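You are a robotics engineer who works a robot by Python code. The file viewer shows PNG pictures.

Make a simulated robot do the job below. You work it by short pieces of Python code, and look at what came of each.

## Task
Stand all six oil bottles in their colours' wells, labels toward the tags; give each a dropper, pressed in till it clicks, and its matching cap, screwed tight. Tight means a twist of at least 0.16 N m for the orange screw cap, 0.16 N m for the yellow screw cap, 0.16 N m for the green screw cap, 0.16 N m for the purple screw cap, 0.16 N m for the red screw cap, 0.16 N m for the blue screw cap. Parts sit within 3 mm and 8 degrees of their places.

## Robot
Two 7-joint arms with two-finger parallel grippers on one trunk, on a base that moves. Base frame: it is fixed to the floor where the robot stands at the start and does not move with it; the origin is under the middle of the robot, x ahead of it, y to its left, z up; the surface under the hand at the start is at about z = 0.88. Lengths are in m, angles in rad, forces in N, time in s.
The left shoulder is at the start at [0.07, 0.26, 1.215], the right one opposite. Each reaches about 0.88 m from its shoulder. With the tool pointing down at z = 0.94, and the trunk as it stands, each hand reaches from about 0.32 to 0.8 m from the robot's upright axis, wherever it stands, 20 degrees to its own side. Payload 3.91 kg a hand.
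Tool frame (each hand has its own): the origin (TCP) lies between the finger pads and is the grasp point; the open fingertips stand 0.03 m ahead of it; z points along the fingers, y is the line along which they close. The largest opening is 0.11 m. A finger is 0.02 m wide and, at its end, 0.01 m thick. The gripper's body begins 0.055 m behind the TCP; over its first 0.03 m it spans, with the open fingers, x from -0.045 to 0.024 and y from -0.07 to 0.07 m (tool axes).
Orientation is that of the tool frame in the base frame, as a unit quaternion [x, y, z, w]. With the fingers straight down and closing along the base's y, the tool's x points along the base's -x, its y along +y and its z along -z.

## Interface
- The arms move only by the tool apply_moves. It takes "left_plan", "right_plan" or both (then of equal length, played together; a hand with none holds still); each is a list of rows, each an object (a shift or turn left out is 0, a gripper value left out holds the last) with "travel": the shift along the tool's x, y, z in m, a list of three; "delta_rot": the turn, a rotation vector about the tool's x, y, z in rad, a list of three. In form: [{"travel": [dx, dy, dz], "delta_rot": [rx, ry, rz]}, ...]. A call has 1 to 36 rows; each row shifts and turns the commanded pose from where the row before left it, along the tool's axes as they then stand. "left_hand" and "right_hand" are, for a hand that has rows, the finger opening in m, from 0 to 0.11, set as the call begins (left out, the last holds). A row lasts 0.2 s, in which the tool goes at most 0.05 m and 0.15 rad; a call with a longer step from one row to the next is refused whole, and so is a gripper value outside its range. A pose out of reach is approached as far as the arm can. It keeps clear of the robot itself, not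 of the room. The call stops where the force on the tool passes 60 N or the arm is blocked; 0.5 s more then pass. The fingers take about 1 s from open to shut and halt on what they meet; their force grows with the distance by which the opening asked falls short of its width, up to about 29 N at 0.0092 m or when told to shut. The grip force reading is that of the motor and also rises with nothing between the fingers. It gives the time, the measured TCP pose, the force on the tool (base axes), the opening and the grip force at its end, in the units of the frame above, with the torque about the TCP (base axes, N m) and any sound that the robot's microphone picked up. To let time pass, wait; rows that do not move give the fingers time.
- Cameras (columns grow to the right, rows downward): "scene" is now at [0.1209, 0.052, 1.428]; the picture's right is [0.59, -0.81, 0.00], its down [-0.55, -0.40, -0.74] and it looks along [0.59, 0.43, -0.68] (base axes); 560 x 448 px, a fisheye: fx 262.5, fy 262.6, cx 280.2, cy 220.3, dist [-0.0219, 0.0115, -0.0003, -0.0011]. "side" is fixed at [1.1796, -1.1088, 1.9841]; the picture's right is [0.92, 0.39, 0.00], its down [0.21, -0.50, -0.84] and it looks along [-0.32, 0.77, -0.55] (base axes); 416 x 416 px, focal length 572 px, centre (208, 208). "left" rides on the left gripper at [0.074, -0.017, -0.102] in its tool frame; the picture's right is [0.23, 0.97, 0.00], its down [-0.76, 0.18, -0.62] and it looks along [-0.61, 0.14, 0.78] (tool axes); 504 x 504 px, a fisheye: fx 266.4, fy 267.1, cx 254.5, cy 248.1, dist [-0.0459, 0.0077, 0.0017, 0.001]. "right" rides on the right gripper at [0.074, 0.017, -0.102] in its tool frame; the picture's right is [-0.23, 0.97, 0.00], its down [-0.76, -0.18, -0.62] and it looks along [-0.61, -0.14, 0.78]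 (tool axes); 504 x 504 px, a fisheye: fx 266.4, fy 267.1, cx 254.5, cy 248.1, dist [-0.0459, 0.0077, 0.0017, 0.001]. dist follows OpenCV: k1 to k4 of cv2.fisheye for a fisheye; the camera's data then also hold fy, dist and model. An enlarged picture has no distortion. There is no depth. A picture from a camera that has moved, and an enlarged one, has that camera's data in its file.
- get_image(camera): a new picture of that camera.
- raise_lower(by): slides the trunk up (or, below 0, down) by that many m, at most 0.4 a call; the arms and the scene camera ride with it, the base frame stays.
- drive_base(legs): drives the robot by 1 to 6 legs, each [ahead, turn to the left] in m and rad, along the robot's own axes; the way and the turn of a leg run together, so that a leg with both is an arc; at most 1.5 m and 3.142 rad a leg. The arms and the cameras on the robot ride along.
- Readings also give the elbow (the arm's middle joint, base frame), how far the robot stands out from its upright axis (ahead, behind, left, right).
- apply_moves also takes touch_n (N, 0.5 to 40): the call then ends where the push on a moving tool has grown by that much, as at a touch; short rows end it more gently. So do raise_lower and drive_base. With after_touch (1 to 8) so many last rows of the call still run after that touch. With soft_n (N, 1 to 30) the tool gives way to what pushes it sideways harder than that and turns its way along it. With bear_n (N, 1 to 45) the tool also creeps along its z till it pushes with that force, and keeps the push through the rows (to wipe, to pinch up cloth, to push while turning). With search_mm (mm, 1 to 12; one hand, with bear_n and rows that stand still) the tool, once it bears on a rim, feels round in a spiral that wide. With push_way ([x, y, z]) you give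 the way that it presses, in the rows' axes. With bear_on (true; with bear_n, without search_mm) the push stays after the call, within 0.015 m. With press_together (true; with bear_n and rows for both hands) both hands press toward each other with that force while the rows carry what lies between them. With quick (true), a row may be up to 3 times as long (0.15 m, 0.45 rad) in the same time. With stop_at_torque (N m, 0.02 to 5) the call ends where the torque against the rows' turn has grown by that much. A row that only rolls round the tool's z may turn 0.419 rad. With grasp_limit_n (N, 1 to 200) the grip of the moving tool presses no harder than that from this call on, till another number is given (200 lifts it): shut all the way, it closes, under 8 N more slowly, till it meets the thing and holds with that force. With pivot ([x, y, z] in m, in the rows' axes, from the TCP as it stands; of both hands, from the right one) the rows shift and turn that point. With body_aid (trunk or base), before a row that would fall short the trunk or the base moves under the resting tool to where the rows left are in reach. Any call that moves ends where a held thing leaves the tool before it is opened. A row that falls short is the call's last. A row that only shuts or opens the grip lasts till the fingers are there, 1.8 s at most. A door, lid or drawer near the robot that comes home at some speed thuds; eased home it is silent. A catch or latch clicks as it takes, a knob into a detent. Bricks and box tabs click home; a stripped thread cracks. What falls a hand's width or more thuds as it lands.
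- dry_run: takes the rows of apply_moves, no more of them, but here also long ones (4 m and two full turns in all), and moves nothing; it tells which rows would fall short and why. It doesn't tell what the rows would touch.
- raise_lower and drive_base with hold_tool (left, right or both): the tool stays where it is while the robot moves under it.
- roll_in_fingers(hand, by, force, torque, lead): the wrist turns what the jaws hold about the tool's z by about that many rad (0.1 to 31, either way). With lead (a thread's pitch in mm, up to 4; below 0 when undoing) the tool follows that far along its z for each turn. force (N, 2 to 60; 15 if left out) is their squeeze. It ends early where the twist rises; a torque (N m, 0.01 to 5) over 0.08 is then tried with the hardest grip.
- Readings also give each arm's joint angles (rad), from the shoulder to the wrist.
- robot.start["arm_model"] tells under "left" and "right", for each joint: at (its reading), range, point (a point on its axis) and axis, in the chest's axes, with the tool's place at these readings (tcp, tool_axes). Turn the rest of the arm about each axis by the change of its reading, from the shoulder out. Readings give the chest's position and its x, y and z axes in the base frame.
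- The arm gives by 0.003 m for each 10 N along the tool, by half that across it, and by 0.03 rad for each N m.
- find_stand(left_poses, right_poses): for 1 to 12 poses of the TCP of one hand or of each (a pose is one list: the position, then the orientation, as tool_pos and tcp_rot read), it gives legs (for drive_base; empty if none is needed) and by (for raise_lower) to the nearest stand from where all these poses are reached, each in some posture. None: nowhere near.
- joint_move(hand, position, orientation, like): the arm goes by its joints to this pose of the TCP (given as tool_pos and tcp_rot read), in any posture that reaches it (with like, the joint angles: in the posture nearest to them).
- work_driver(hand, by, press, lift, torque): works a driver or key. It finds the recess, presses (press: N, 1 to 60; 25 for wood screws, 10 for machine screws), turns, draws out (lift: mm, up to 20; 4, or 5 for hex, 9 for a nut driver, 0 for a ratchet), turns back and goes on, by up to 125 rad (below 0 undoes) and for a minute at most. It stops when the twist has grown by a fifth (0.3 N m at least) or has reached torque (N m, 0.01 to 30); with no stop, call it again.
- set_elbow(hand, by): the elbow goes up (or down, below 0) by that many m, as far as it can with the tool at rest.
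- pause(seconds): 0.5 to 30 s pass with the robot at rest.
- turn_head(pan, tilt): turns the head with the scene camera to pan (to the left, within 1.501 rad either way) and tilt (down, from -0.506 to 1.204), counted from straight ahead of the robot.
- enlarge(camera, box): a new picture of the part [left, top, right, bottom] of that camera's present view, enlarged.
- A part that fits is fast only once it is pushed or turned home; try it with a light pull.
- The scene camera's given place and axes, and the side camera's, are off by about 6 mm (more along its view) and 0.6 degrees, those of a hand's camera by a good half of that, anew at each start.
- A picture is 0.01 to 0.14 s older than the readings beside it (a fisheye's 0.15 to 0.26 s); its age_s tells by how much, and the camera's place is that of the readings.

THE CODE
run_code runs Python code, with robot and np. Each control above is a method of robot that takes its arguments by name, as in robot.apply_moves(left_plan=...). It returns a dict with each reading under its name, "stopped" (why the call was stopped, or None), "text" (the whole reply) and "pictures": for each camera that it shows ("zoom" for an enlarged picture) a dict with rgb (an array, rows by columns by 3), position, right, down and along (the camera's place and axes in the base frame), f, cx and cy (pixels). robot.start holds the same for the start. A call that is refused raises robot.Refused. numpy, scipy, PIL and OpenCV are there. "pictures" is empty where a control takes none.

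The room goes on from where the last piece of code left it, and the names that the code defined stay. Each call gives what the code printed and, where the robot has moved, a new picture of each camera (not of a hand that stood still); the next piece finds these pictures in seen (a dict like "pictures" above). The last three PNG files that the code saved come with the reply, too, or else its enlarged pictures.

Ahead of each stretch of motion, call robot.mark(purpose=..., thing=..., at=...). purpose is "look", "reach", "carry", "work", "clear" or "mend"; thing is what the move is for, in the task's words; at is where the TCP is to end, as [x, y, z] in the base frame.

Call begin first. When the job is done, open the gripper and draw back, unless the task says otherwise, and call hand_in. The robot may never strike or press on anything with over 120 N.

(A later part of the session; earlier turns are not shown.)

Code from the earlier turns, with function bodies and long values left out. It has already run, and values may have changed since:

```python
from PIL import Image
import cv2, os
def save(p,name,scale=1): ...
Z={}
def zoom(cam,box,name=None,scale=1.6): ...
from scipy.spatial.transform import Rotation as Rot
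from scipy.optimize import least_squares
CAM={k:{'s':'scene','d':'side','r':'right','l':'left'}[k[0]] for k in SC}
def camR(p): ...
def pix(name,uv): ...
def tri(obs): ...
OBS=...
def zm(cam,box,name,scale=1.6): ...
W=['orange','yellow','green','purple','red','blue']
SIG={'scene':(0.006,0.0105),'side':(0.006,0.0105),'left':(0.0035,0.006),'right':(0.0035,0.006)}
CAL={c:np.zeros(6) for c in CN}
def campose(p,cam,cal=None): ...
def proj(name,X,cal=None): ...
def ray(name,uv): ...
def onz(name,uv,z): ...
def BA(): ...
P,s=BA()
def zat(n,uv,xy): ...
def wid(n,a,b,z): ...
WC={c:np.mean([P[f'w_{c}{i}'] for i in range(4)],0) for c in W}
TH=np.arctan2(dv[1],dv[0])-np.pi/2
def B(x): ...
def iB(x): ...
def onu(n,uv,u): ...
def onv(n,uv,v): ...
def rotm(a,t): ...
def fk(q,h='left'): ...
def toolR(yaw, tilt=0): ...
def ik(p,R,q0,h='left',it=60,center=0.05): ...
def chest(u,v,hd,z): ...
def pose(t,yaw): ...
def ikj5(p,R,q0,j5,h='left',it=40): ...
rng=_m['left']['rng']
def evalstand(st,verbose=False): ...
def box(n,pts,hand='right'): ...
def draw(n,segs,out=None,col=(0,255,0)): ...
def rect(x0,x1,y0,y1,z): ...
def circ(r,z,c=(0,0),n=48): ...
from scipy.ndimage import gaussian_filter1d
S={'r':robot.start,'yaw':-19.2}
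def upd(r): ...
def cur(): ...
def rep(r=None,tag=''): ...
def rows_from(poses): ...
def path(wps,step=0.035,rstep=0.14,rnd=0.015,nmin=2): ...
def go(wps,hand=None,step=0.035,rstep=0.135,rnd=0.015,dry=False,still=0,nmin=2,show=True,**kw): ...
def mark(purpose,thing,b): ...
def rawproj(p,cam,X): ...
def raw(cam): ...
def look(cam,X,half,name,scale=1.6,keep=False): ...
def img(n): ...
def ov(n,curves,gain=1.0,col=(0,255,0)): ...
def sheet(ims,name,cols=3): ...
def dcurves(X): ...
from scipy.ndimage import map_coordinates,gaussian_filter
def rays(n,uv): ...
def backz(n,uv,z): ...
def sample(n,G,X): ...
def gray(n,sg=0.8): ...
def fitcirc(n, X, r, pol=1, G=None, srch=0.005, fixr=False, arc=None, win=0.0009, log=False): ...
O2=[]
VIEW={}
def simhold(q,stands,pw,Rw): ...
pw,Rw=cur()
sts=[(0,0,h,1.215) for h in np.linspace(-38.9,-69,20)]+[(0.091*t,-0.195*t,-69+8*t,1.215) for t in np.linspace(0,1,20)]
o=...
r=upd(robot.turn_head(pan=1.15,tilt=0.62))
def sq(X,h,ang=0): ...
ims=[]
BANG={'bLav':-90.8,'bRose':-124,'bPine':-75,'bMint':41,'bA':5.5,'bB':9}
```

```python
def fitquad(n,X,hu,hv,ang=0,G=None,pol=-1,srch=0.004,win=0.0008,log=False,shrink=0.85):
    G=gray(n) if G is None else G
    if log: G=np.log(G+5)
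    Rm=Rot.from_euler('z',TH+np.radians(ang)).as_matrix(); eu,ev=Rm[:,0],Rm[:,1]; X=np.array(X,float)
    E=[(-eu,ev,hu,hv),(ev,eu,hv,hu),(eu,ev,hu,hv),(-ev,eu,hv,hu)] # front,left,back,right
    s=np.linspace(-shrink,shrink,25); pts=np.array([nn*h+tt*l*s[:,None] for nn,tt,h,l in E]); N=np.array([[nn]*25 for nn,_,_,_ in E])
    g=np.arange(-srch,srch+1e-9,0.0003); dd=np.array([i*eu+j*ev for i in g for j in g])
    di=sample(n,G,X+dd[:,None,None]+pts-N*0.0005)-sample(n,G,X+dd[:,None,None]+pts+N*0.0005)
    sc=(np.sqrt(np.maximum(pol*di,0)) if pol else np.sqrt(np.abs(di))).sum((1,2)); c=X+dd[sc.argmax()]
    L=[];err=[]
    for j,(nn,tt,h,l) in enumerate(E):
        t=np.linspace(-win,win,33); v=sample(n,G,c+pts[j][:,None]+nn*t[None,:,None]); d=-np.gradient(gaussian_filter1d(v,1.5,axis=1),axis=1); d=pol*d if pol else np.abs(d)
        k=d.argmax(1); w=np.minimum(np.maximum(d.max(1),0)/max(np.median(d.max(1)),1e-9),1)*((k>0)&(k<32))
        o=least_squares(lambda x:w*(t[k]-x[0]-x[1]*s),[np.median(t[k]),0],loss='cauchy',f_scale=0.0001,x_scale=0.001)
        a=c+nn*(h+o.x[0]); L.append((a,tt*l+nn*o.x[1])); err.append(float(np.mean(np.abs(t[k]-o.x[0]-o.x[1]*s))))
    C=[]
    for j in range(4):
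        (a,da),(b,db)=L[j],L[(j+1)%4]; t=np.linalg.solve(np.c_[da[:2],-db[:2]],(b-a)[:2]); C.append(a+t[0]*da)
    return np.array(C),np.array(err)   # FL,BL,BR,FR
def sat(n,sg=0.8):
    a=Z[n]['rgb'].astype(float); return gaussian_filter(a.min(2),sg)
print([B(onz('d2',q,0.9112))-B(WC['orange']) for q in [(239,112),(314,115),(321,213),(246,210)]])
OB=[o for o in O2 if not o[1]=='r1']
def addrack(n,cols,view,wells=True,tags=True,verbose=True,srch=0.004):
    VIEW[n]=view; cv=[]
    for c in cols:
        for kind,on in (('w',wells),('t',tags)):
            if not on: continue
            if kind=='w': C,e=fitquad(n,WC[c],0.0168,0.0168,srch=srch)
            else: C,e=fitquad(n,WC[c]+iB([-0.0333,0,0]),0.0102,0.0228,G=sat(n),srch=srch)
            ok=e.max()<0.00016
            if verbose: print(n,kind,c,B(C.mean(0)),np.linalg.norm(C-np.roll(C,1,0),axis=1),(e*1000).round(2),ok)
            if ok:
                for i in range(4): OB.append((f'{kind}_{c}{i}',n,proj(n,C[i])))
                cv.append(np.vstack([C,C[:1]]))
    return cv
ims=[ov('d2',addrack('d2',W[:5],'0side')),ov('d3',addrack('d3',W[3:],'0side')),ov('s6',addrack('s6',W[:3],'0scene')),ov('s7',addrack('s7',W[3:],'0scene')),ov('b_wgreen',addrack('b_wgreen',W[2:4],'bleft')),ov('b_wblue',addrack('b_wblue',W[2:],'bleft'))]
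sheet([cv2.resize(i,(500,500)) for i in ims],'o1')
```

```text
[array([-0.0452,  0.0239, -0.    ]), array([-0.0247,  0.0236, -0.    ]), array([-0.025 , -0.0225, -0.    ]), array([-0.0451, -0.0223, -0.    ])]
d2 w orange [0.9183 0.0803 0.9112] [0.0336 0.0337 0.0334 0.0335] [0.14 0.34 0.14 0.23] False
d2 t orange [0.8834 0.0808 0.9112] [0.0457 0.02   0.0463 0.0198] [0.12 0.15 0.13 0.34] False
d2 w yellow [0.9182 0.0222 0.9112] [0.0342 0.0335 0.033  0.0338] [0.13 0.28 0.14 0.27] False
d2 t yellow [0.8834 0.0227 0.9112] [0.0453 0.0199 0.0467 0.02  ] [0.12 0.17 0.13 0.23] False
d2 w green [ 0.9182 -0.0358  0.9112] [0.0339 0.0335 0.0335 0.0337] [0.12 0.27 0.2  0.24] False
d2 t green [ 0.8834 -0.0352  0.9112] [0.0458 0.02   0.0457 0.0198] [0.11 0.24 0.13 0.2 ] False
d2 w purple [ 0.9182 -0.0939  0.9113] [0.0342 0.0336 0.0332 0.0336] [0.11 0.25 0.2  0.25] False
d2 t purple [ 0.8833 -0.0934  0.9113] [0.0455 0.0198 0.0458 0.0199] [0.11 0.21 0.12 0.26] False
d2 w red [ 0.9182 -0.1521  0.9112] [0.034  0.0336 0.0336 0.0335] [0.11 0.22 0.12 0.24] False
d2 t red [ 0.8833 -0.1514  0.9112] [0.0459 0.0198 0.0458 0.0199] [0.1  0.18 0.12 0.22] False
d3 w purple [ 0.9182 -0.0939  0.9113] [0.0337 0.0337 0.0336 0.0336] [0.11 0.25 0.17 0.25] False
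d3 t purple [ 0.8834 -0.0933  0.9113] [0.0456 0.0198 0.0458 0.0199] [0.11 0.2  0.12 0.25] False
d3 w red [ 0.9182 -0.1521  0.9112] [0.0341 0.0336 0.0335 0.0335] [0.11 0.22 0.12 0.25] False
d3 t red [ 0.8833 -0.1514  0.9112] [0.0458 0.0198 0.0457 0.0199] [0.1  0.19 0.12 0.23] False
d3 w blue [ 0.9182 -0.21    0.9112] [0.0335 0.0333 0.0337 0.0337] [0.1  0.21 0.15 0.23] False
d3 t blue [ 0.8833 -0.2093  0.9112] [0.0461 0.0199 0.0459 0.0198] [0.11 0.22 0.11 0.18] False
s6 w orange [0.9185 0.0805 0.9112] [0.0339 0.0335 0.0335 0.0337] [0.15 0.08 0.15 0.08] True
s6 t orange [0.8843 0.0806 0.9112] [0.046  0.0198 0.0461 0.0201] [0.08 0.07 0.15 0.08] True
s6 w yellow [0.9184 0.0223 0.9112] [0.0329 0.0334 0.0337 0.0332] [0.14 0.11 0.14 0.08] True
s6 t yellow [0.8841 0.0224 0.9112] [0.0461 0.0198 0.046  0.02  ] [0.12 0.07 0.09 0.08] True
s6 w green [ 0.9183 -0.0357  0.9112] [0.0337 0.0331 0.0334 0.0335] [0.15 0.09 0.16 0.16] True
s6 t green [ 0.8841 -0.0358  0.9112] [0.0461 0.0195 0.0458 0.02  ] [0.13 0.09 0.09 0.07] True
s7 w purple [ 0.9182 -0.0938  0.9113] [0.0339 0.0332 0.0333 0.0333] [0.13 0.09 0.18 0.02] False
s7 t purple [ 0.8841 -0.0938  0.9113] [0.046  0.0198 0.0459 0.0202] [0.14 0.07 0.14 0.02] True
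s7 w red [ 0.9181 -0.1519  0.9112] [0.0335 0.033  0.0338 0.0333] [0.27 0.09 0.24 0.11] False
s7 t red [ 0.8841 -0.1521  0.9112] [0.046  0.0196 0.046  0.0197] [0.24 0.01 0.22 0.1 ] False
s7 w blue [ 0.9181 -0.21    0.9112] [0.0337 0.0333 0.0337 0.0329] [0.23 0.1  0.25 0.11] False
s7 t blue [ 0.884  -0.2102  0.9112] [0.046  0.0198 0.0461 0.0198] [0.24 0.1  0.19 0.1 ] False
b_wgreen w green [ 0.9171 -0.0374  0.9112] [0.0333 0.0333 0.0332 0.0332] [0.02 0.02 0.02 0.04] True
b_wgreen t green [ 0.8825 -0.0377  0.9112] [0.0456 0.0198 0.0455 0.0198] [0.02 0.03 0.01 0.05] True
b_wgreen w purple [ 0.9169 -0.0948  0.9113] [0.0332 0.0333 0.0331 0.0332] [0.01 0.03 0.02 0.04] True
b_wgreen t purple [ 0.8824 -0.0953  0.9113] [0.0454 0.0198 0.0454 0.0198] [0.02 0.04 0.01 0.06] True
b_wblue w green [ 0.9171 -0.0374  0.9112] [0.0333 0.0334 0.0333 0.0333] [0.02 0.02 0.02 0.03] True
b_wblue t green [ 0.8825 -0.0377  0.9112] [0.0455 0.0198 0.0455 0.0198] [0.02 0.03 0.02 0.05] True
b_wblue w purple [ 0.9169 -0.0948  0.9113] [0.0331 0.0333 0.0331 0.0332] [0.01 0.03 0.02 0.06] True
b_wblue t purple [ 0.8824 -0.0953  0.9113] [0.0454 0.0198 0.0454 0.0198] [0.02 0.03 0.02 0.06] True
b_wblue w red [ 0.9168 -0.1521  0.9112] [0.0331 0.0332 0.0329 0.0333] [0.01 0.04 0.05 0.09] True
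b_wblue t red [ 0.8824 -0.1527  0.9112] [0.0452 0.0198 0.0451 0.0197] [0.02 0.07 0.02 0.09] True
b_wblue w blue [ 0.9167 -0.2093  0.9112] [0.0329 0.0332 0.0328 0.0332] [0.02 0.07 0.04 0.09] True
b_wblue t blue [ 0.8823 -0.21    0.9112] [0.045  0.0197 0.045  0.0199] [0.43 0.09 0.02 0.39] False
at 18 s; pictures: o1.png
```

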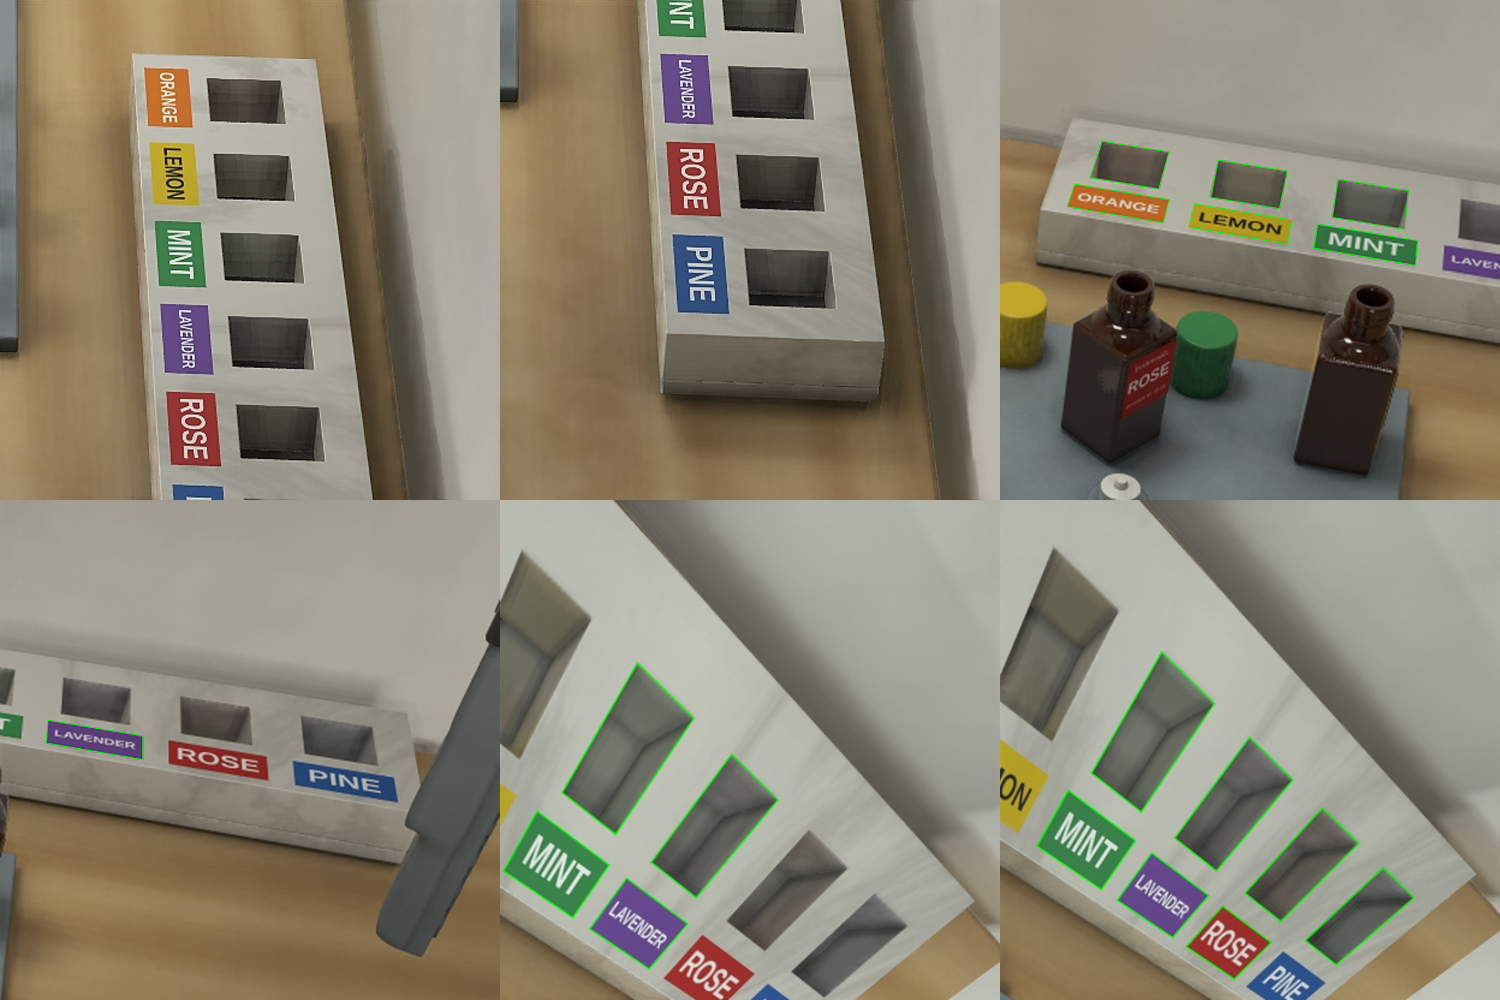

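```python
def addrack(n,cols,view,wells=True,tags=True,verbose=False,srch=0.004,tol=0.00016):
    VIEW[n]=view; cv=[]
    for c in cols:
        for kind,on in (('w',wells),('t',tags)):
            if not on: continue
            try:
                if kind=='w': C,e=fitquad(n,WC[c],0.0168,0.0168,srch=srch)
                else: C,e=fitquad(n,WC[c]+iB([-0.0347,0,0.0004]),0.01,0.023,G=sat(n),srch=srch)
            except Exception as ex: continue
            L=np.linalg.norm(C-np.roll(C,1,0),axis=1); q=pix(n,proj(n,C)); sh=Z[n]['rgb'].shape
            ok=e.max()<tol and np.abs(L-([0.0335]*4 if kind=='w' else [0.046,0.02]*2)).max()<0.0012 and q.min()>1 and q[:,0].max()<sh[1]-2 and q[:,1].max()<sh[0]-2
            if verbose: print(n,kind,c,B(C.mean(0)),L,(e*1000).round(2),ok)
            if ok:
                for i in range(4): OB.append((f'{kind}_{c}{i}',n,proj(n,C[i])))
                cv.append(np.vstack([C,C[:1]]))
    return cv
OB=[o for o in O2 if not o[1]=='r1']
for n,cols,v in [('d2',W[:5],'0side'),('d3',W[3:],'0side'),('s6',W[:3],'0scene'),('s7',W[3:],'0scene'),('b_wgreen',W[2:4],'bleft'),('b_wblue',W[4:],'bleft'),('b_wyellow',W[1:2],'bleft')]: print(n,len(addrack(n,cols,v,tol=0.00036 if v[0]=='0' else 0.00016)))
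for n in ['s1','s2','d1','r1','l1','l2']: VIEW[n]='0'+CAM[n]
for n in list(VIEW):
    if CAM[n]=='side': VIEW[n]='0side'
MAN=[(k,n,np.array(uv,float)) for k in OBS if k[0] in 'cbm' for n,uv in OBS[k] if n!='r1']
for k in P:
    if k.startswith('D'): P[k]=P[k]-[0,0,0.0032]
DV={}
def campose(p,cam,cal=None,dv=None):
    e=(cal or CAL)[cam]; R=camR(p); o=np.array(p['position'])+R@e[:3]; R=R@rv(e[3:])
    dv=dv if dv is not None else DV.get(p.get('view'))
    if dv is not None: o=o+dv[:3]; R=rv(dv[3:])@R
    return o,R
def rv(v):
    t=np.linalg.norm(v); return np.eye(3) if t<1e-12 else rotm(np.asarray(v)/t,t)
RK=np.r_[np.mean([WC[c] for c in W],0),TH,0.01675,-0.0347,0.0004]
SGN=[(-1,1),(1,1),(1,-1),(-1,-1)]
def rackpt(k,rk):
    j=W.index(k[2:-1]); a,b=SGN[int(k[-1])]; v=(2.5-j)*0.058
    l=np.array([a*rk[4],v+b*rk[4],0]) if k[0]=='w' else np.array([rk[5]+a*0.01,v+b*0.023,rk[6]])
    return rk[:3]+rotm([0,0,1],rk[3])@l
EXTRA=[]
def BA2(show=True):
    global RK
    for n,v in VIEW.items(): Z[n]['view']=v
    al=[(k,n,uv,0.00008 if CAM[n]=='left' else 0.00025) for k,n,uv in OB]+[(k,n,uv,0.0005) for k,n,uv in MAN]
    views=sorted({VIEW[o[1]] for o in al}); keys=sorted({o[0] for o in al if o[0][:2] not in('w_','t_')}); cams=['scene','side','left']
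    rep_={VIEW[o[1]]:o[1] for o in al}
    dirs=[]
    for k,n,uv,sg in al:
        q=pix(n,uv);p=Z[n];d=np.array([(q[0]-p['cx'])/p['f'],(q[1]-p['cy'])/p['f'],1]);dirs.append(d/np.linalg.norm(d))
    dirs=np.array(dirs); vi=np.array([views.index(VIEW[o[1]]) for o in al]); sg=np.array([o[3] for o in al])
    allk=sorted({o[0] for o in al}); ki=np.array([allk.index(o[0]) for o in al]); nv=len(views)
    def un(x): return {c:x[6*i:6*i+6] for i,c in enumerate(cams)},x[18:18+6*nv].reshape(-1,6),x[18+6*nv:25+6*nv],dict(zip(keys,x[25+6*nv:].reshape(-1,3)))
    def f(x,parts=False):
        cal,dv,rk,pt=un(x); r=[]
        for c in cams: r+=list(cal[c][:3]/SIG[c][0])+list(cal[c][3:]/SIG[c][1])
        O=[];Rr=[]
        for i,v in enumerate(views):
            n=rep_[v]; s_=(1e-5,1e-5) if CAM[n]=='side' else Z[n].get('sig',(0.0009,0.002)); r+=list(dv[i,:3]/s_[0])+list(dv[i,3:]/s_[1])
            o,R=campose(Z[n],CAM[n],cal,dv[i]);O.append(o);Rr.append(R)
        X=np.array([pt[k] if k in pt else rackpt(k,rk) for k in allk])
        q=np.einsum('ij,ijk->ik',X[ki]-np.array(O)[vi],np.array(Rr)[vi]); e=np.cross(q,dirs)
        if parts: return e
        r+=list((e/sg[:,None]).ravel())
        for g in ['D','c_','b','m']:
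            zs=np.array([pt[k][2] for k in keys if k.startswith(g)]); r+=list((zs-zs.mean())/0.00005)
        for ex in EXTRA: r+=list(ex(cal,pt))
        return np.array(r)
    x0=np.r_[np.concatenate([CAL[c] for c in cams]),np.concatenate([DV.get(v,np.zeros(6)) for v in views]),RK,np.concatenate([P[k] for k in keys])]
    s=least_squares(f,x0,loss='soft_l1',f_scale=2,x_scale=0.001,max_nfev=25)
    cal,dv,RK,pt=un(s.x); CAL.update(cal); P.update(pt); DV.update(dict(zip(views,dv)))
    for j,c in enumerate(W): WC[c]=RK[:3]+rotm([0,0,1],RK[3])@np.array([0,(2.5-j)*0.058,0])
    if show:
        cov=np.linalg.inv(s.jac.T@s.jac); sd=np.sqrt(np.diag(cov))
        print('left',CAL['left'],'+-',sd[12:18]); e=np.linalg.norm(f(s.x,True),axis=1)
        for i,v in enumerate(views): print(v,dv[i],'rms mm',round(1000*np.sqrt(np.mean(e[vi==i]**2)),2),(vi==i).sum())
        print('rack',B(RK[:3]),np.degrees(RK[3]-TH),RK[4:],'+-',sd[18+6*nv:25+6*nv])
    return s
s=BA2()
for k in P:
    if not k.startswith('w_'): print(k,B(P[k]))
```

```text
d2 10
d3 6
s6 6
s7 6
b_wgreen 4
b_wblue 3
b_wyellow 0
left [-0.0034  0.0008  0.0001  0.001   0.0059  0.0016] +- [0.0008 0.0019 0.0022 0.0019 0.0022 0.0025]
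0left [ 0.0001 -0.0001  0.0003 -0.0013 -0.0002  0.0005] rms mm 0.32 11
0scene [-0.0001  0.0002 -0.      0.0002  0.0001  0.0001] rms mm 0.2 63
0side [ 0. -0. -0. -0.  0. -0.] rms mm 0.23 86
aleft [-0.0002  0.     -0.0009  0.     -0.      0.0001] rms mm 0.01 6
ascene [ 0.     -0.0001  0.0001 -0.     -0.0001 -0.0001] rms mm 0.02 5
bleft [ 0.0001  0.0001  0.0005 -0.0015 -0.0012 -0.0004] rms mm 0.08 33
rack [ 0.9179 -0.0654  0.9102] 0.07594632858349085 [ 0.0168 -0.0349  0.0005] +- [0.0007 0.0012 0.0028 0.0029 0.     0.     0.0001]
D1 [0.6932 0.3098 0.9073]
D2 [0.6926 0.2438 0.9073]
D3 [0.692  0.1778 0.9074]
D4 [0.6914 0.1119 0.9073]
D5 [0.6908 0.0459 0.9073]
D6 [ 0.6901 -0.0201  0.9073]
c_orange [0.6215 0.336  0.9145]
c_red [0.6203 0.2876 0.9145]
c_purple [0.7561 0.2325 0.9145]
c_yellow [0.7898 0.1097 0.9145]
c_green [0.7928 0.0257 0.9145]
c_blue [0.6527 0.0331 0.9145]
bA [0.7669 0.2924 0.9671]
bPine [0.5925 0.1686 0.9671]
bB [0.6079 0.1002 0.9671]
bMint [ 0.6288 -0.0353  0.9671]
bRose [0.7464 0.0581 0.9671]
bLav [ 0.7647 -0.0367  0.9671]
m1 [0.5687 0.355  0.8844]
m2 [0.8181 0.3532 0.8844]
m3 [ 0.8144 -0.0656  0.8844]
m4 [ 0.5654 -0.0637  0.8844]
at 18 s; pictures: none, as the robot has not moved
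```

```python
BT={'orange':'bA','yellow':'bB','green':'bMint','purple':'bLav','red':'bRose','blue':'bPine'}
NAME={'orange':'orange','yellow':'lemon','green':'mint','purple':'lavender','red':'rose','blue':'pine'}
def meas(r=None):
    r=r or S['r']; return np.array(r['left_tool_pos']),Rot.from_quat(r['left_tcp_rot']).as_matrix()
CMD={'p':iB([0.7312,0.0506,1.0439]),'R':toolR(-171.88)@rv([0,0,0])}
CMD['R']=Rot.from_quat([robot.get_image(camera='side').get('left_tcp_rot',S['r']['left_tcp_rot'])]).as_matrix()[0]
CMD['R']=rv(0.5*Rot.from_matrix(toolR(-171.88)@CMD['R'].T).as_rotvec())@CMD['R']
def cur(): return CMD['p'].copy(),CMD['R'].copy()
def setyaw():
    xb=B(CMD['R'][:,0]); y=np.degrees(np.arctan2(-xb[1],-xb[0])); S['yaw']+=(y-S['yaw']+180)%360-180
def fuse(r,g=0.25,gz=None,gyaw=None):
    S['r']=r; p,R=meas(r); e=p-CMD['p']; a=Rot.from_matrix(R@CMD['R'].T).as_rotvec(); S['inn']=(B(e)*1000,B(a)*1000)
    CMD['p']=CMD['p']+e*np.array([g,g,g if gz is None else gz]); CMD['R']=rv(a*np.array([g,g,g if gyaw is None else gyaw]))@CMD['R']; setyaw(); return r
def rep(r=None,tag=''):
    r=r or S['r']
    print(tag,'t',r.get('time'),'cmd',B(CMD['p']),'yaw %.2f'%S['yaw'],'inn',S['inn'][0].round(1),S['inn'][1].round(0),'F',B(r['left_force']).round(1),'T',B(r['left_torque']).round(2),'w',r['left_gripper_width'],'ff',r['left_finger_force'],'stop',r['stopped'])
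    print('   q',r['left_joint angles'],'elbow',B(r['left_elbow']).round(2),'chest z',r['chest position'][2])
    known=('time','left_','right_','trunk travel','robot x','stands out','chest ','head pan')
    ex=[l for l in r['text'].split('\n') if not l.startswith(known)]
    if ex: print('   >>',' | '.join(ex))
def go(wps,hand=None,step=0.035,rstep=0.135,rnd=0.015,dry=False,still=0,nmin=2,show=True,g=0.25,**kw):
    poses,Q=path(wps,step,rstep,rnd,nmin); rows=rows_from(poses)+[{'travel':[0,0,0]}]*still
    if dry:
        print(len(rows),robot.dry_run(left_plan=rows)['text']); return poses
    if hand is not None: kw['left_hand']=hand
    if rstep>0.15 or step>0.05: kw['quick']=True
    r=robot.apply_moves(left_plan=rows,**kw)
    CMD['p'],CMD['R']=poses[-1]; S['yaw']=Q[-1,3]
    e=np.linalg.norm(meas(r)[0]-CMD['p'])
    if r['stopped'] or e>0.004 or 'bear_n' in kw: fuse(r,g if np.linalg.norm((meas(r)[0]-CMD['p'])[:2])<0.004 else 1,1,1 if r['stopped'] and 'torque' in str(r['stopped']) else None)
    else: fuse(r,g)
    if show: rep(r)
    return r
def still(n=1,hand=None,show=True,g=0.1,**kw):
    if hand is not None: kw['left_hand']=hand
    r=robot.apply_moves(left_plan=[{'travel':[0,0,0]}]*n,**kw); fuse(r,g,1 if 'bear_n' in kw else None)
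    if show: rep(r)
    return r
def simpath(wpl,q=None):
    # min-norm posture along way points (bench u,v,z,yaw)
    r=S['r']; c=np.array(r['chest position']); Rc=np.array(r['chest axes']); Rc=Rc if abs(Rc[1,0]-np.sin(r['robot x, y, heading'][2]))<0.02 else Rc.T
    q=np.array(r['left_joint angles'] if q is None else q,float); a=np.r_[B(CMD['p']),S['yaw']]
    for w in wpl:
        w=np.array(w,float); mm=9;top=0
        for t in np.linspace(0,1,16)[1:]:
            x_=a+(w-a)*t; p=Rc.T@(iB(x_[:3])-c);R=Rc.T@toolR(x_[3])
            for k in range(3):
                x,Rq,pts,axs=fk(q); e=np.r_[p-x,Rot.from_matrix(R@Rq.T).as_rotvec()]
                J=np.vstack([np.cross(axs,x-pts).T,axs.T]); q=q+np.linalg.pinv(J)@e
            mm=min(mm,(q-rng[:,0]).min(),(rng[:,1]-q).min())
        print(w,q.round(2),'marg %.2f'%mm,'elbow',B(Rc@pts[3]+c).round(2),'J5',B(Rc@pts[4]+c).round(2)); a=w
    return q
b=B(P['bLav']); w=B(WC['purple'])
wp=[(b[0],b[1]+0.005,1.015,-268),(b[0],b[1],0.951,-270.8)]
simpath(wp+[(b[0],b[1],1.0,-270),(0.82,-0.09,1.0,-10),(w[0],w[1],1.0,0),(w[0],w[1],0.952,0)])
go(wp,dry=True)
mark('reach','lavender oil bottle',wp[-1])
r=go(wp)
```

```text
[   0.7647   -0.0317    1.015  -268.    ] [ 0.45  2.22 -1.06  1.99 -0.88  0.33 -1.97] marg 0.21 elbow [0.6  0.09 1.41] J5 [ 0.74 -0.04  1.28]
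[   0.7647   -0.0367    0.951  -270.8   ] [ 0.45  2.09 -1.16  1.97 -0.81  0.2  -2.01] marg 0.36 elbow [0.62 0.08 1.37] J5 [ 0.75 -0.04  1.22]
[   0.7647   -0.0367    1.     -270.    ] [ 0.45  2.18 -1.07  1.99 -0.87  0.3  -1.99] marg 0.38 elbow [0.6  0.09 1.4 ] J5 [ 0.74 -0.05  1.26]
[  0.82  -0.09   1.   -10.  ] [ 0.71  1.86 -0.85  1.72 -1.42  0.2   2.43] marg 0.04 elbow [0.66 0.08 1.29] J5 [ 0.81 -0.1   1.27]
[ 0.9179 -0.0944  1.      0.    ] [ 0.92  1.42 -0.36  0.82 -1.95 -0.45  2.07] marg -0.48 elbow [ 0.71 -0.02  1.2 ] J5 [ 0.93 -0.06  1.26]
[ 0.9179 -0.0944  0.952   0.    ] [ 0.59  1.44 -0.27  0.91 -1.76 -0.28  2.07] marg -0.47 elbow [ 0.71 -0.    1.18] J5 [ 0.93 -0.08  1.22]
17 every row is in reach
 t 22.2 cmd [ 0.7652 -0.0369  0.951 ] yaw -270.77 inn [ 2.  -0.7  0. ] [5. 6. 2.] F [0.5 0.9 1.1] T [ 0.02 -0.01  0.02] w 0.0564 ff 0.0 stop None
   q [0.442, 2.082, -1.152, 1.962, -0.817, 0.204, -2.005] elbow [0.63 0.08 1.37] chest z 1.2165
   >> left joints allow a turn about the tool's z of: [1.047, -5.061]
at 22 s; pictures: scene, left, side
```

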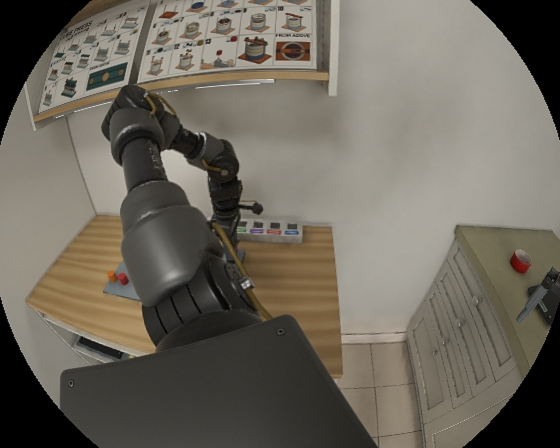

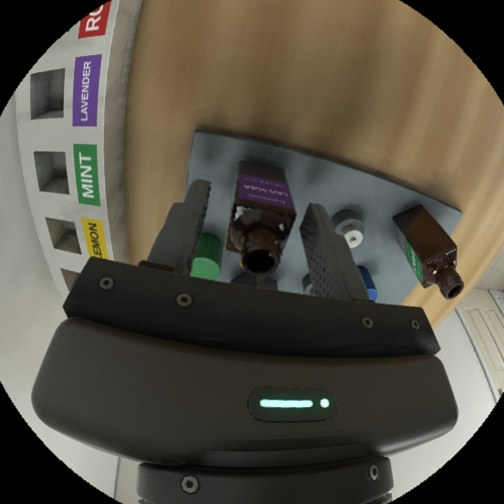

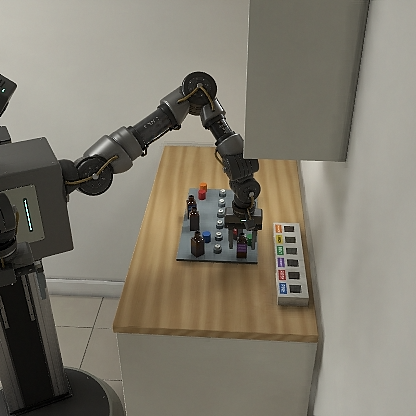

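```python
MNT=[]
def addmount(p,r):
    pt,Rt=meas(r); MNT.append((Rt.T@(np.array(p['position'])-pt),Rt.T@camR(p)))
addmount(robot.start['pictures']['left'],robot.start); addmount(seen['left'],S['r'])
def mount():
    t=np.mean([m[0] for m in MNT],0); u,_,vt=np.linalg.svd(np.mean([m[1] for m in MNT],0)); return t,u@vt
print([m[0] for m in MNT],mount())
def toolpose(n):
    p=Z[n]; t,Rm=mount(); o,R=campose(p,'left'); e=CAL['left']; Rn=R@rv(e[3:]).T; on=o-Rn@e[:3]; Rt=Rn@Rm.T; return on-Rt@t,Rt
def intool(n,X): p,R=toolpose(n); return (np.asarray(X)-p)@R
cvs=[]
for c in ['purple','green']:
    look('left',WC[c]+iB([-0.012,0,0]),0.04,'c_w'+c,0.9); cvs.append(ov('c_w'+c,addrack('c_w'+c,[c],'cleft',verbose=True)))
n='c_D6'; look('left',P['D6'],0.02,n,0.9); c,rr,e=fitcirc(n,P['D6'],0.008); print(n,B(c),rr,e); OB.append(('D6',n,proj(n,c))); VIEW[n]='cleft'; cvs.append(ov(n,[circ(rr,c[2],c[:2])]))
sheet(cvs,'o1')
s=BA2()
look('left',P['bLav']-[0,0,0.025],0.04,'c_b',2); Z['c_b']['view']='cleft'
p_,R_=toolpose('c_b'); print('tool',B(p_),'cmd',B(CMD['p']),'bottle in tool',intool('c_b',P['bLav']),B(Rot.from_matrix(R_@CMD['R'].T).as_rotvec()))
w=S['r']['left_gripper_width']/2
fing=lambda w,p_,R_:[np.array(r_)@R_.T+p_ for r_ in [rect(-.01,.01,w,w+.01,.03),rect(-.01,.01,-w-.01,-w,.03),[(.01,w,.03),(.01,w,-.03)],[(.01,-w,.03),(.01,-w,-.03)],[(-.01,w,.03),(-.01,w,-.03)],[(-.01,-w,.03),(-.01,-w,-.03)]]]
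Image.fromarray(ov('c_b',fing(w,p_,R_)+[circ(0.006,P['bLav'][2],P['bLav'][:2]),sq(np.r_[P['bLav'][:2],0.942],0.015,BANG['bLav']),sq(np.r_[P['bLav'][:2],P['m1'][2]],0.015,BANG['bLav'])],1.5)).save('o2.png')
```

```text
[array([ 0.0738, -0.016 , -0.1008]), array([ 0.0739, -0.016 , -0.1025])] (array([ 0.0739, -0.016 , -0.1017]), array([[ 0.227 , -0.7631, -0.6051],
       [ 0.9739,  0.1782,  0.1407],
       [ 0.0004, -0.6213,  0.7836]]))
c_wpurple w purple [ 0.9169 -0.0927  0.9102] [0.0334 0.0334 0.0333 0.0333] [0.07 0.07 0.06 0.03] True
c_wpurple t purple [ 0.8822 -0.0929  0.9106] [0.0455 0.0198 0.0455 0.0197] [0.06 0.08 0.06 0.03] True
c_wgreen w green [ 0.9166 -0.0353  0.9102] [0.0333 0.0332 0.0333 0.0334] [0.05 0.08 0.05 0.02] True
c_wgreen t green [ 0.882  -0.0354  0.9106] [0.0454 0.0197 0.0454 0.0198] [0.04 0.09 0.06 0.04] True
c_D6 [ 0.6913 -0.0198  0.9073] 0.00783999724934624 2.6490935439032494e-06
left [-0.0037  0.0005 -0.0003  0.0007  0.0067  0.0012] +- [0.0007 0.0018 0.0022 0.0015 0.0019 0.0022]
0left [ 0.0003  0.0002  0.     -0.0011 -0.0001  0.0013] rms mm 0.32 11
0scene [-0.0001  0.0002 -0.0001  0.0002  0.0001  0.0001] rms mm 0.21 63
0side [ 0. -0. -0. -0.  0.  0.] rms mm 0.23 86
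aleft [-0.0004  0.0001 -0.0013  0.0005  0.0003  0.0006] rms mm 0.01 6
ascene [-0.     -0.0001  0.0001 -0.     -0.0001 -0.0001] rms mm 0.03 5
bleft [-0.0001  0.0002  0.0001 -0.0009 -0.0014  0.0002] rms mm 0.08 33
cleft [ 0.0002 -0.0005  0.0011  0.      0.001  -0.0019] rms mm 0.06 17
rack [ 0.9183 -0.0646  0.91  ] 0.15389192103958296 [ 0.0168 -0.0349  0.0005] +- [0.0006 0.0009 0.0028 0.0026 0.     0.     0.    ]
tool [ 0.767  -0.0381  0.9529] cmd [ 0.7652 -0.0369  0.951 ] bottle in tool [-0.002   0.002  -0.0139] [0.0039 0.0029 0.0007]
at 22 s; pictures: o1.png, o2.png
```

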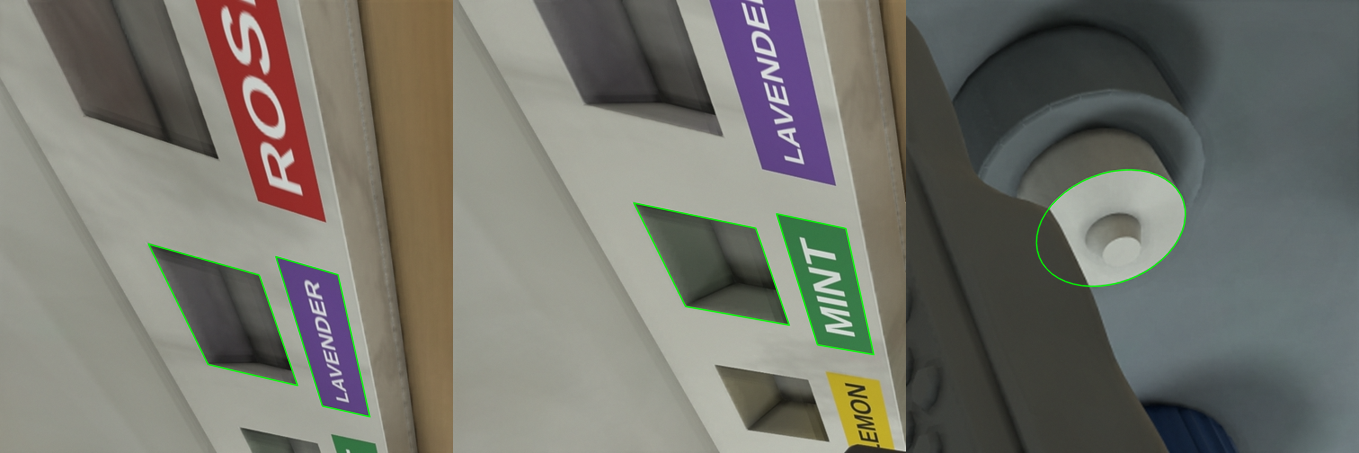

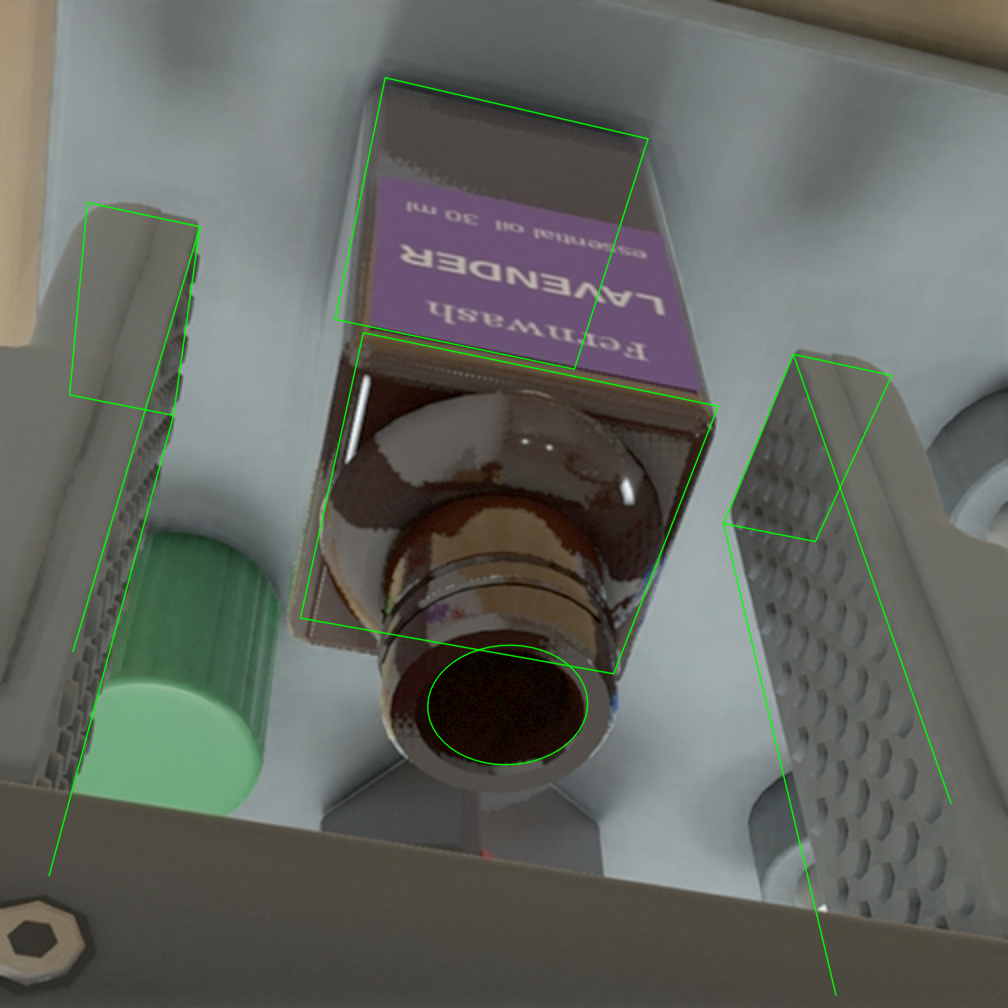

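```python
def vset(n,gp=0.8,gr=0.4):
    p_,R_=toolpose(n); d=p_-CMD['p']; a=Rot.from_matrix(R_@CMD['R'].T).as_rotvec()
    print('vision-cmd mm',(B(d)*1000).round(1),'mrad',(B(a)*1000).round(1))
    CMD['p']=CMD['p']+gp*d; CMD['R']=rv(gr*a)@CMD['R']; setyaw()
vset('c_b',0.9,0.7)
b=B(P['bLav'])
mark('reach','lavender oil bottle',(b[0],b[1],0.951))
r=go([(b[0]+0.0004,b[1],0.951,-270.8)],hand=0.0,still=3,nmin=1,g=0.15)
def mouth(n,X,srch=0.004):
    return fitcirc(n,X,0.006,pol=-1,G=gaussian_filter(Z[n]['rgb'].astype(float)[...,1:].mean(2),1.5),log=True,srch=srch,win=0.0006)
look('left',P['bLav']-[0,0,0.025],0.04,'d_b',2)
Z['d_b']['view']='cleft'
DV['tmp']=np.zeros(6)
Image.fromarray(ov('d_b',[],1.5)).save('o2.png')
```

```text
vision-cmd mm [ 1.8 -1.2  1.9] mrad [3.9 2.9 0.7]
 t 23.1 cmd [ 0.7652 -0.0362  0.9508] yaw -270.78 inn [-1.9 -0.4 -1. ] [-5. -6.  2.] F [-0.1 -0.2  0.9] T [-0.02  0.04 -0.02] w 0.0315 ff 28.5 stop None
   q [0.454, 2.089, -1.173, 1.972, -0.798, 0.194, -2.007] elbow [0.62 0.09 1.37] chest z 1.2165
   >> left joints allow a turn about the tool's z of: [1.047, -5.061]
at 23 s; pictures: scene, left, side, o2.png
```

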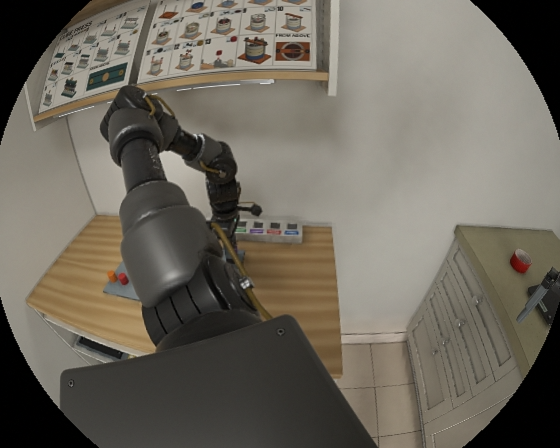

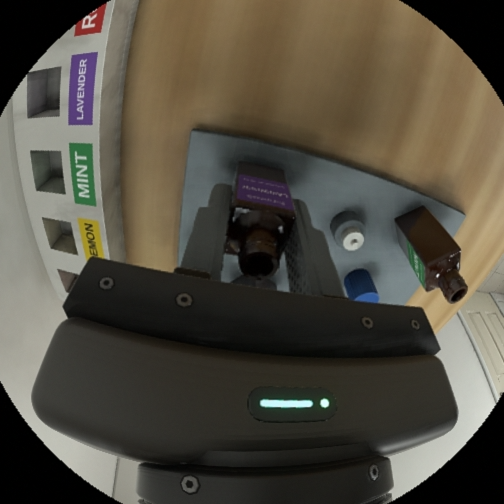

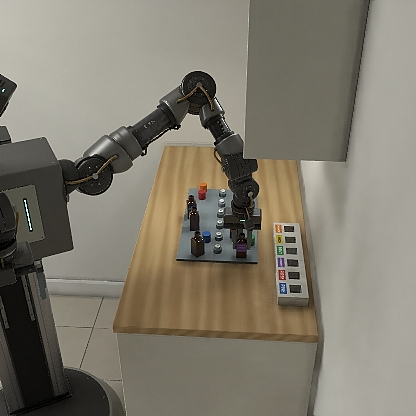

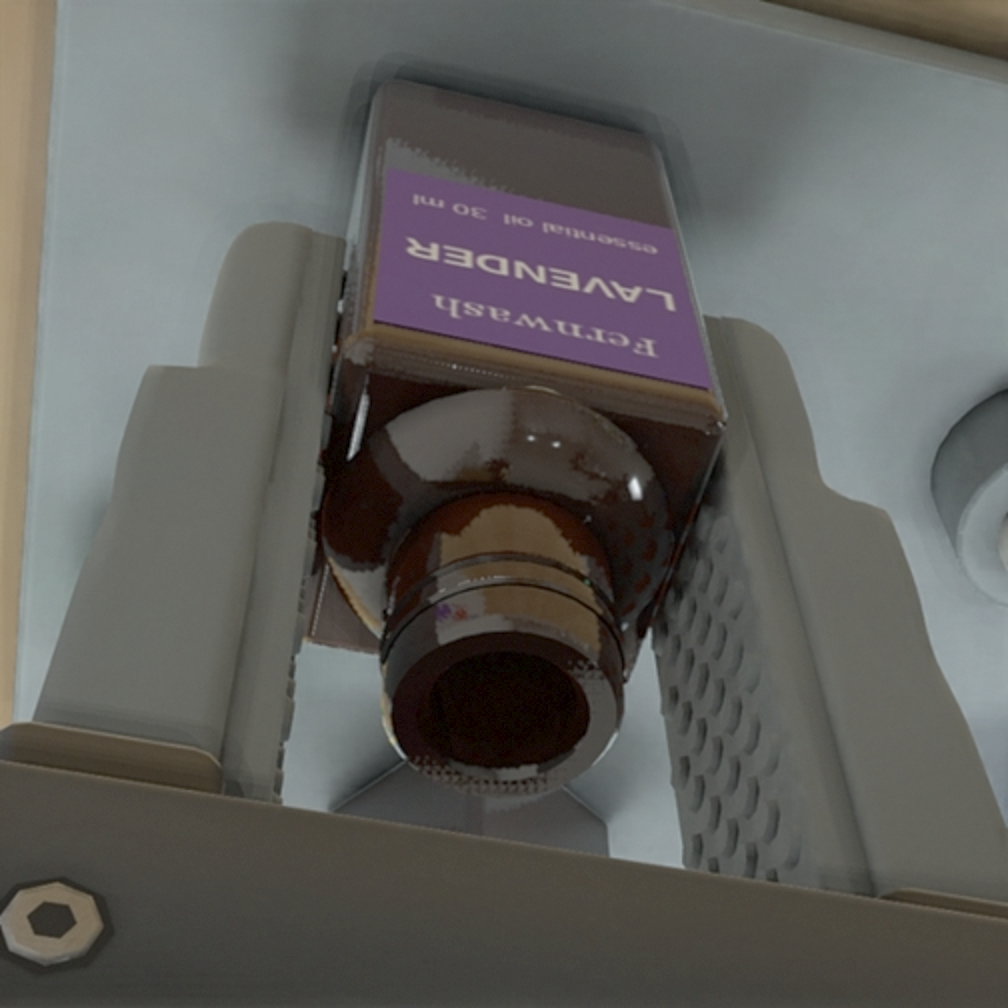

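```python
NV=[0]
def localize(view,obs,show=True,prior=None):
    # obs: list of (X, picture, uv); solves this view's pose error with the map fixed
    n0=obs[0][1]; X=np.array([o[0] for o in obs]); D=[]
    for _,n,uv in obs:
        Z[n]['view']=view; q=pix(n,uv);p=Z[n];d=np.array([(q[0]-p['cx'])/p['f'],(q[1]-p['cy'])/p['f'],1]);D.append(d/np.linalg.norm(d))
    D=np.array(D); d0=DV.get(view,np.zeros(6)).copy() if prior is None else prior
    def f(x):
        o,R=campose(Z[n0],'left',None,x); return np.r_[np.cross((X-o)@R,D).ravel()/0.0001,(x[:3]-d0[:3])/0.001,(x[3:]-d0[3:])/0.0025]
    s=least_squares(f,d0,loss='soft_l1',x_scale=0.001); DV[view]=s.x
    if show: print(view,'n',len(obs),'dv mm',(B(s.x[:3])*1000).round(1),(B(s.x[3:])*1000).round(1),'rms %.2f'%(0.1*np.sqrt((s.fun[:-6]**2).mean()*3)))
def mappt(k): return rackpt(k,RK) if k[:2] in('w_','t_') else P[k]
def newview():
    NV[0]+=1; v=f'v{NV[0]}'; S['view']=v; DV[v]=np.zeros(6); addmount(raw('left'),S['r']); return v
def lk(X,half,tag,scale=0.9):
    n=S['view']+'_'+tag; look('left',X,half,n,scale); Z[n]['view']=S['view']; return n
def visible(X,lim=235):
    p=raw('left'); c=rawproj(p,'left',X)
    return np.hypot(c[0]-252,c[1]-252)<lim+25 and 4<c[0]<500 and 4<c[1]<255+(c[0]-90)*0.17
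DLEFT=[f'D{i}' for i in range(1,7)]; WFREE=list(W)
def locate(show=True,maxw=4,pic=True):
    v=newview(); i0=len(OB); cvs=[]; o=campose(raw('left'),'left')[0]
    cols=sorted([c for c in W if visible(WC[c]+iB([-0.035,0,0]))],key=lambda c:np.linalg.norm(WC[c]-o))[:maxw]
    for c in cols:
        try:
            n=lk(WC[c]+iB([-0.015,0,0]),0.04,'w'+c); cv=addrack(n,[c],v,wells=c in WFREE); cvs.append(ov(n,cv))
        except robot.Refused as e: pass
    for k in sorted([k for k in DLEFT if visible(P[k])],key=lambda k:np.linalg.norm(P[k]-o))[:4]:
        n=lk(P[k],0.02,k); c,rr,e=fitcirc(n,P[k],0.008)
        if abs(rr-0.008)<0.00025 and e<0.00003: OB.append((k,n,proj(n,c))); VIEW[n]=v; cvs.append(ov(n,[circ(rr,c[2],c[:2])]))
    if len(OB)>i0: localize(v,[(mappt(k),n,uv) for k,n,uv in OB[i0:]],show)
    else: print('nothing to locate by')
    if pic and cvs: sheet([cv2.resize(i,(300,300)) for i in cvs],'loc',4)
    return OB[i0][1] if len(OB)>i0 else None
n0=locate(); vset(n0,0.5,0.3)
n=lk(P['bLav']-[0,0,0.025],0.04,'b',2)
c,rr,e=mouth(n,P['bLav']); print('mouth',B(c),rr,e,intool(n,c))
c2,rr2,e2=mouth('c_b',P['bLav']); print('mouth before',B(c2),rr2,e2)
ZM=np.mean([P[f'm{i}'][2] for i in range(1,5)])
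Image.fromarray(ov(n,[circ(rr,c[2],c[:2]),circ(0.009,c[2],c[:2]),sq(np.r_[c[:2],0.942],0.01575,BANG['bLav']),sq(np.r_[c[:2],ZM],0.01575,BANG['bLav'])],1.5)).save('o2.png')
w=B(WC['purple'])
simpath([(b[0],b[1],1.0,-270),(0.82,-0.09,1.0,-100),(w[0],w[1],1.0,0)])
for j5 in [-0.4,-0.1,0.2]:
    r=S['r']; c_=np.array(r['chest position']); Rc=Rot.from_euler('z',r['robot x, y, heading'][2]).as_matrix()
    q,e=ikj5(Rc.T@(CMD['p']-c_),Rc.T@CMD['R'],r['left_joint angles'],j5); print(j5,q.round(2),B(Rc@fk(q)[2][3]+c_))
    simpath([(b[0],b[1],1.0,-270),(0.82,-0.09,1.0,-100),(w[0],w[1],1.0,0)],q)
```

```text
v1 n 21 dv mm [-0.8  0.6 -0.6] [ 3.3 -2.8 -0.6] rms 0.09
vision-cmd mm [-0.8  0.1 -1.8] mrad [-0.3 -5.9  1.3]
mouth [ 0.7645 -0.0354  0.9668] 0.005914833813409449 0.00010563709198066994 [-0.0007 -0.0002 -0.0178]
mouth before [ 0.7655 -0.0354  0.9668] 0.006147877330430177 7.028375527821842e-05
[   0.7651   -0.0361    1.     -270.    ] [ 0.44  2.18 -1.07  1.98 -0.87  0.3  -1.99] marg 0.39 elbow [0.6  0.09 1.4 ] J5 [ 0.74 -0.05  1.26]
[   0.82   -0.09    1.   -100.  ] [ 0.56  1.9  -0.79  1.73 -1.32  0.24  0.88] marg 0.15 elbow [0.66 0.07 1.31] J5 [ 0.8  -0.1   1.27]
[ 0.9184 -0.0936  1.      0.    ] [ 0.92  1.4  -0.33  0.79 -1.96 -0.49  2.06] marg -0.49 elbow [ 0.71 -0.02  1.2 ] J5 [ 0.94 -0.06  1.26]
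-0.4 [ 0.03  2.19 -1.12  1.98 -0.4   0.24 -1.91] [0.6393 0.0176 1.4147]
[   0.7651   -0.0361    1.     -270.    ] [ 0.06  2.31 -1.11  2.   -0.42  0.35 -1.89] marg 0.26 elbow [0.61 0.01 1.45] J5 [ 0.74 -0.04  1.26]
[   0.82   -0.09    1.   -100.  ] [ 0.19  2.06 -0.76  1.78 -0.95  0.36  0.99] marg 0.27 elbow [0.65 0.04 1.38] J5 [ 0.79 -0.1   1.26]
[ 0.9184 -0.0936  1.      0.    ] [-0.24  1.86 -0.17  1.19 -1.28  0.42  2.33] marg 0.19 elbow [ 0.7  -0.    1.31] J5 [ 0.9  -0.12  1.26]
-0.1 [-0.24  2.27 -1.14  1.99 -0.1   0.26 -1.84] [ 0.6523 -0.0404  1.4299]
[   0.7651   -0.0361    1.     -270.    ] [-0.18  2.39 -1.18  2.01 -0.1   0.37 -1.82] marg 0.18 elbow [ 0.62 -0.05  1.47] J5 [ 0.74 -0.04  1.26]
[   0.82   -0.09    1.   -100.  ] [-0.02  2.18 -0.81  1.81 -0.65  0.43  1.08] marg 0.18 elbow [0.65 0.   1.42] J5 [ 0.79 -0.1   1.26]
[ 0.9184 -0.0936  1.      0.    ] [-0.27  1.96 -0.36  1.26 -1.05  0.55  2.46] marg 0.40 elbow [ 0.69 -0.02  1.34] J5 [ 0.89 -0.12  1.26]
0.2 [-0.48  2.34 -1.18  1.99  0.2   0.26 -1.76] [ 0.6661 -0.0999  1.427 ]
[   0.7651   -0.0361    1.     -270.    ] [-0.41  2.45 -1.26  2.01  0.22  0.36 -1.75] marg 0.11 elbow [ 0.64 -0.11  1.46] J5 [ 0.74 -0.04  1.26]
[   0.82   -0.09    1.   -100.  ] [-0.21  2.3  -0.89  1.83 -0.34  0.47  1.19] marg 0.12 elbow [ 0.65 -0.05  1.44] J5 [ 0.79 -0.1   1.26]
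[ 0.9184 -0.0936  1.      0.    ] [-0.33  2.06 -0.52  1.32 -0.79  0.65  2.62] marg 0.28 elbow [ 0.69 -0.04  1.36] J5 [ 0.88 -0.12  1.25]
at 23 s; pictures: loc.png, o2.png
```

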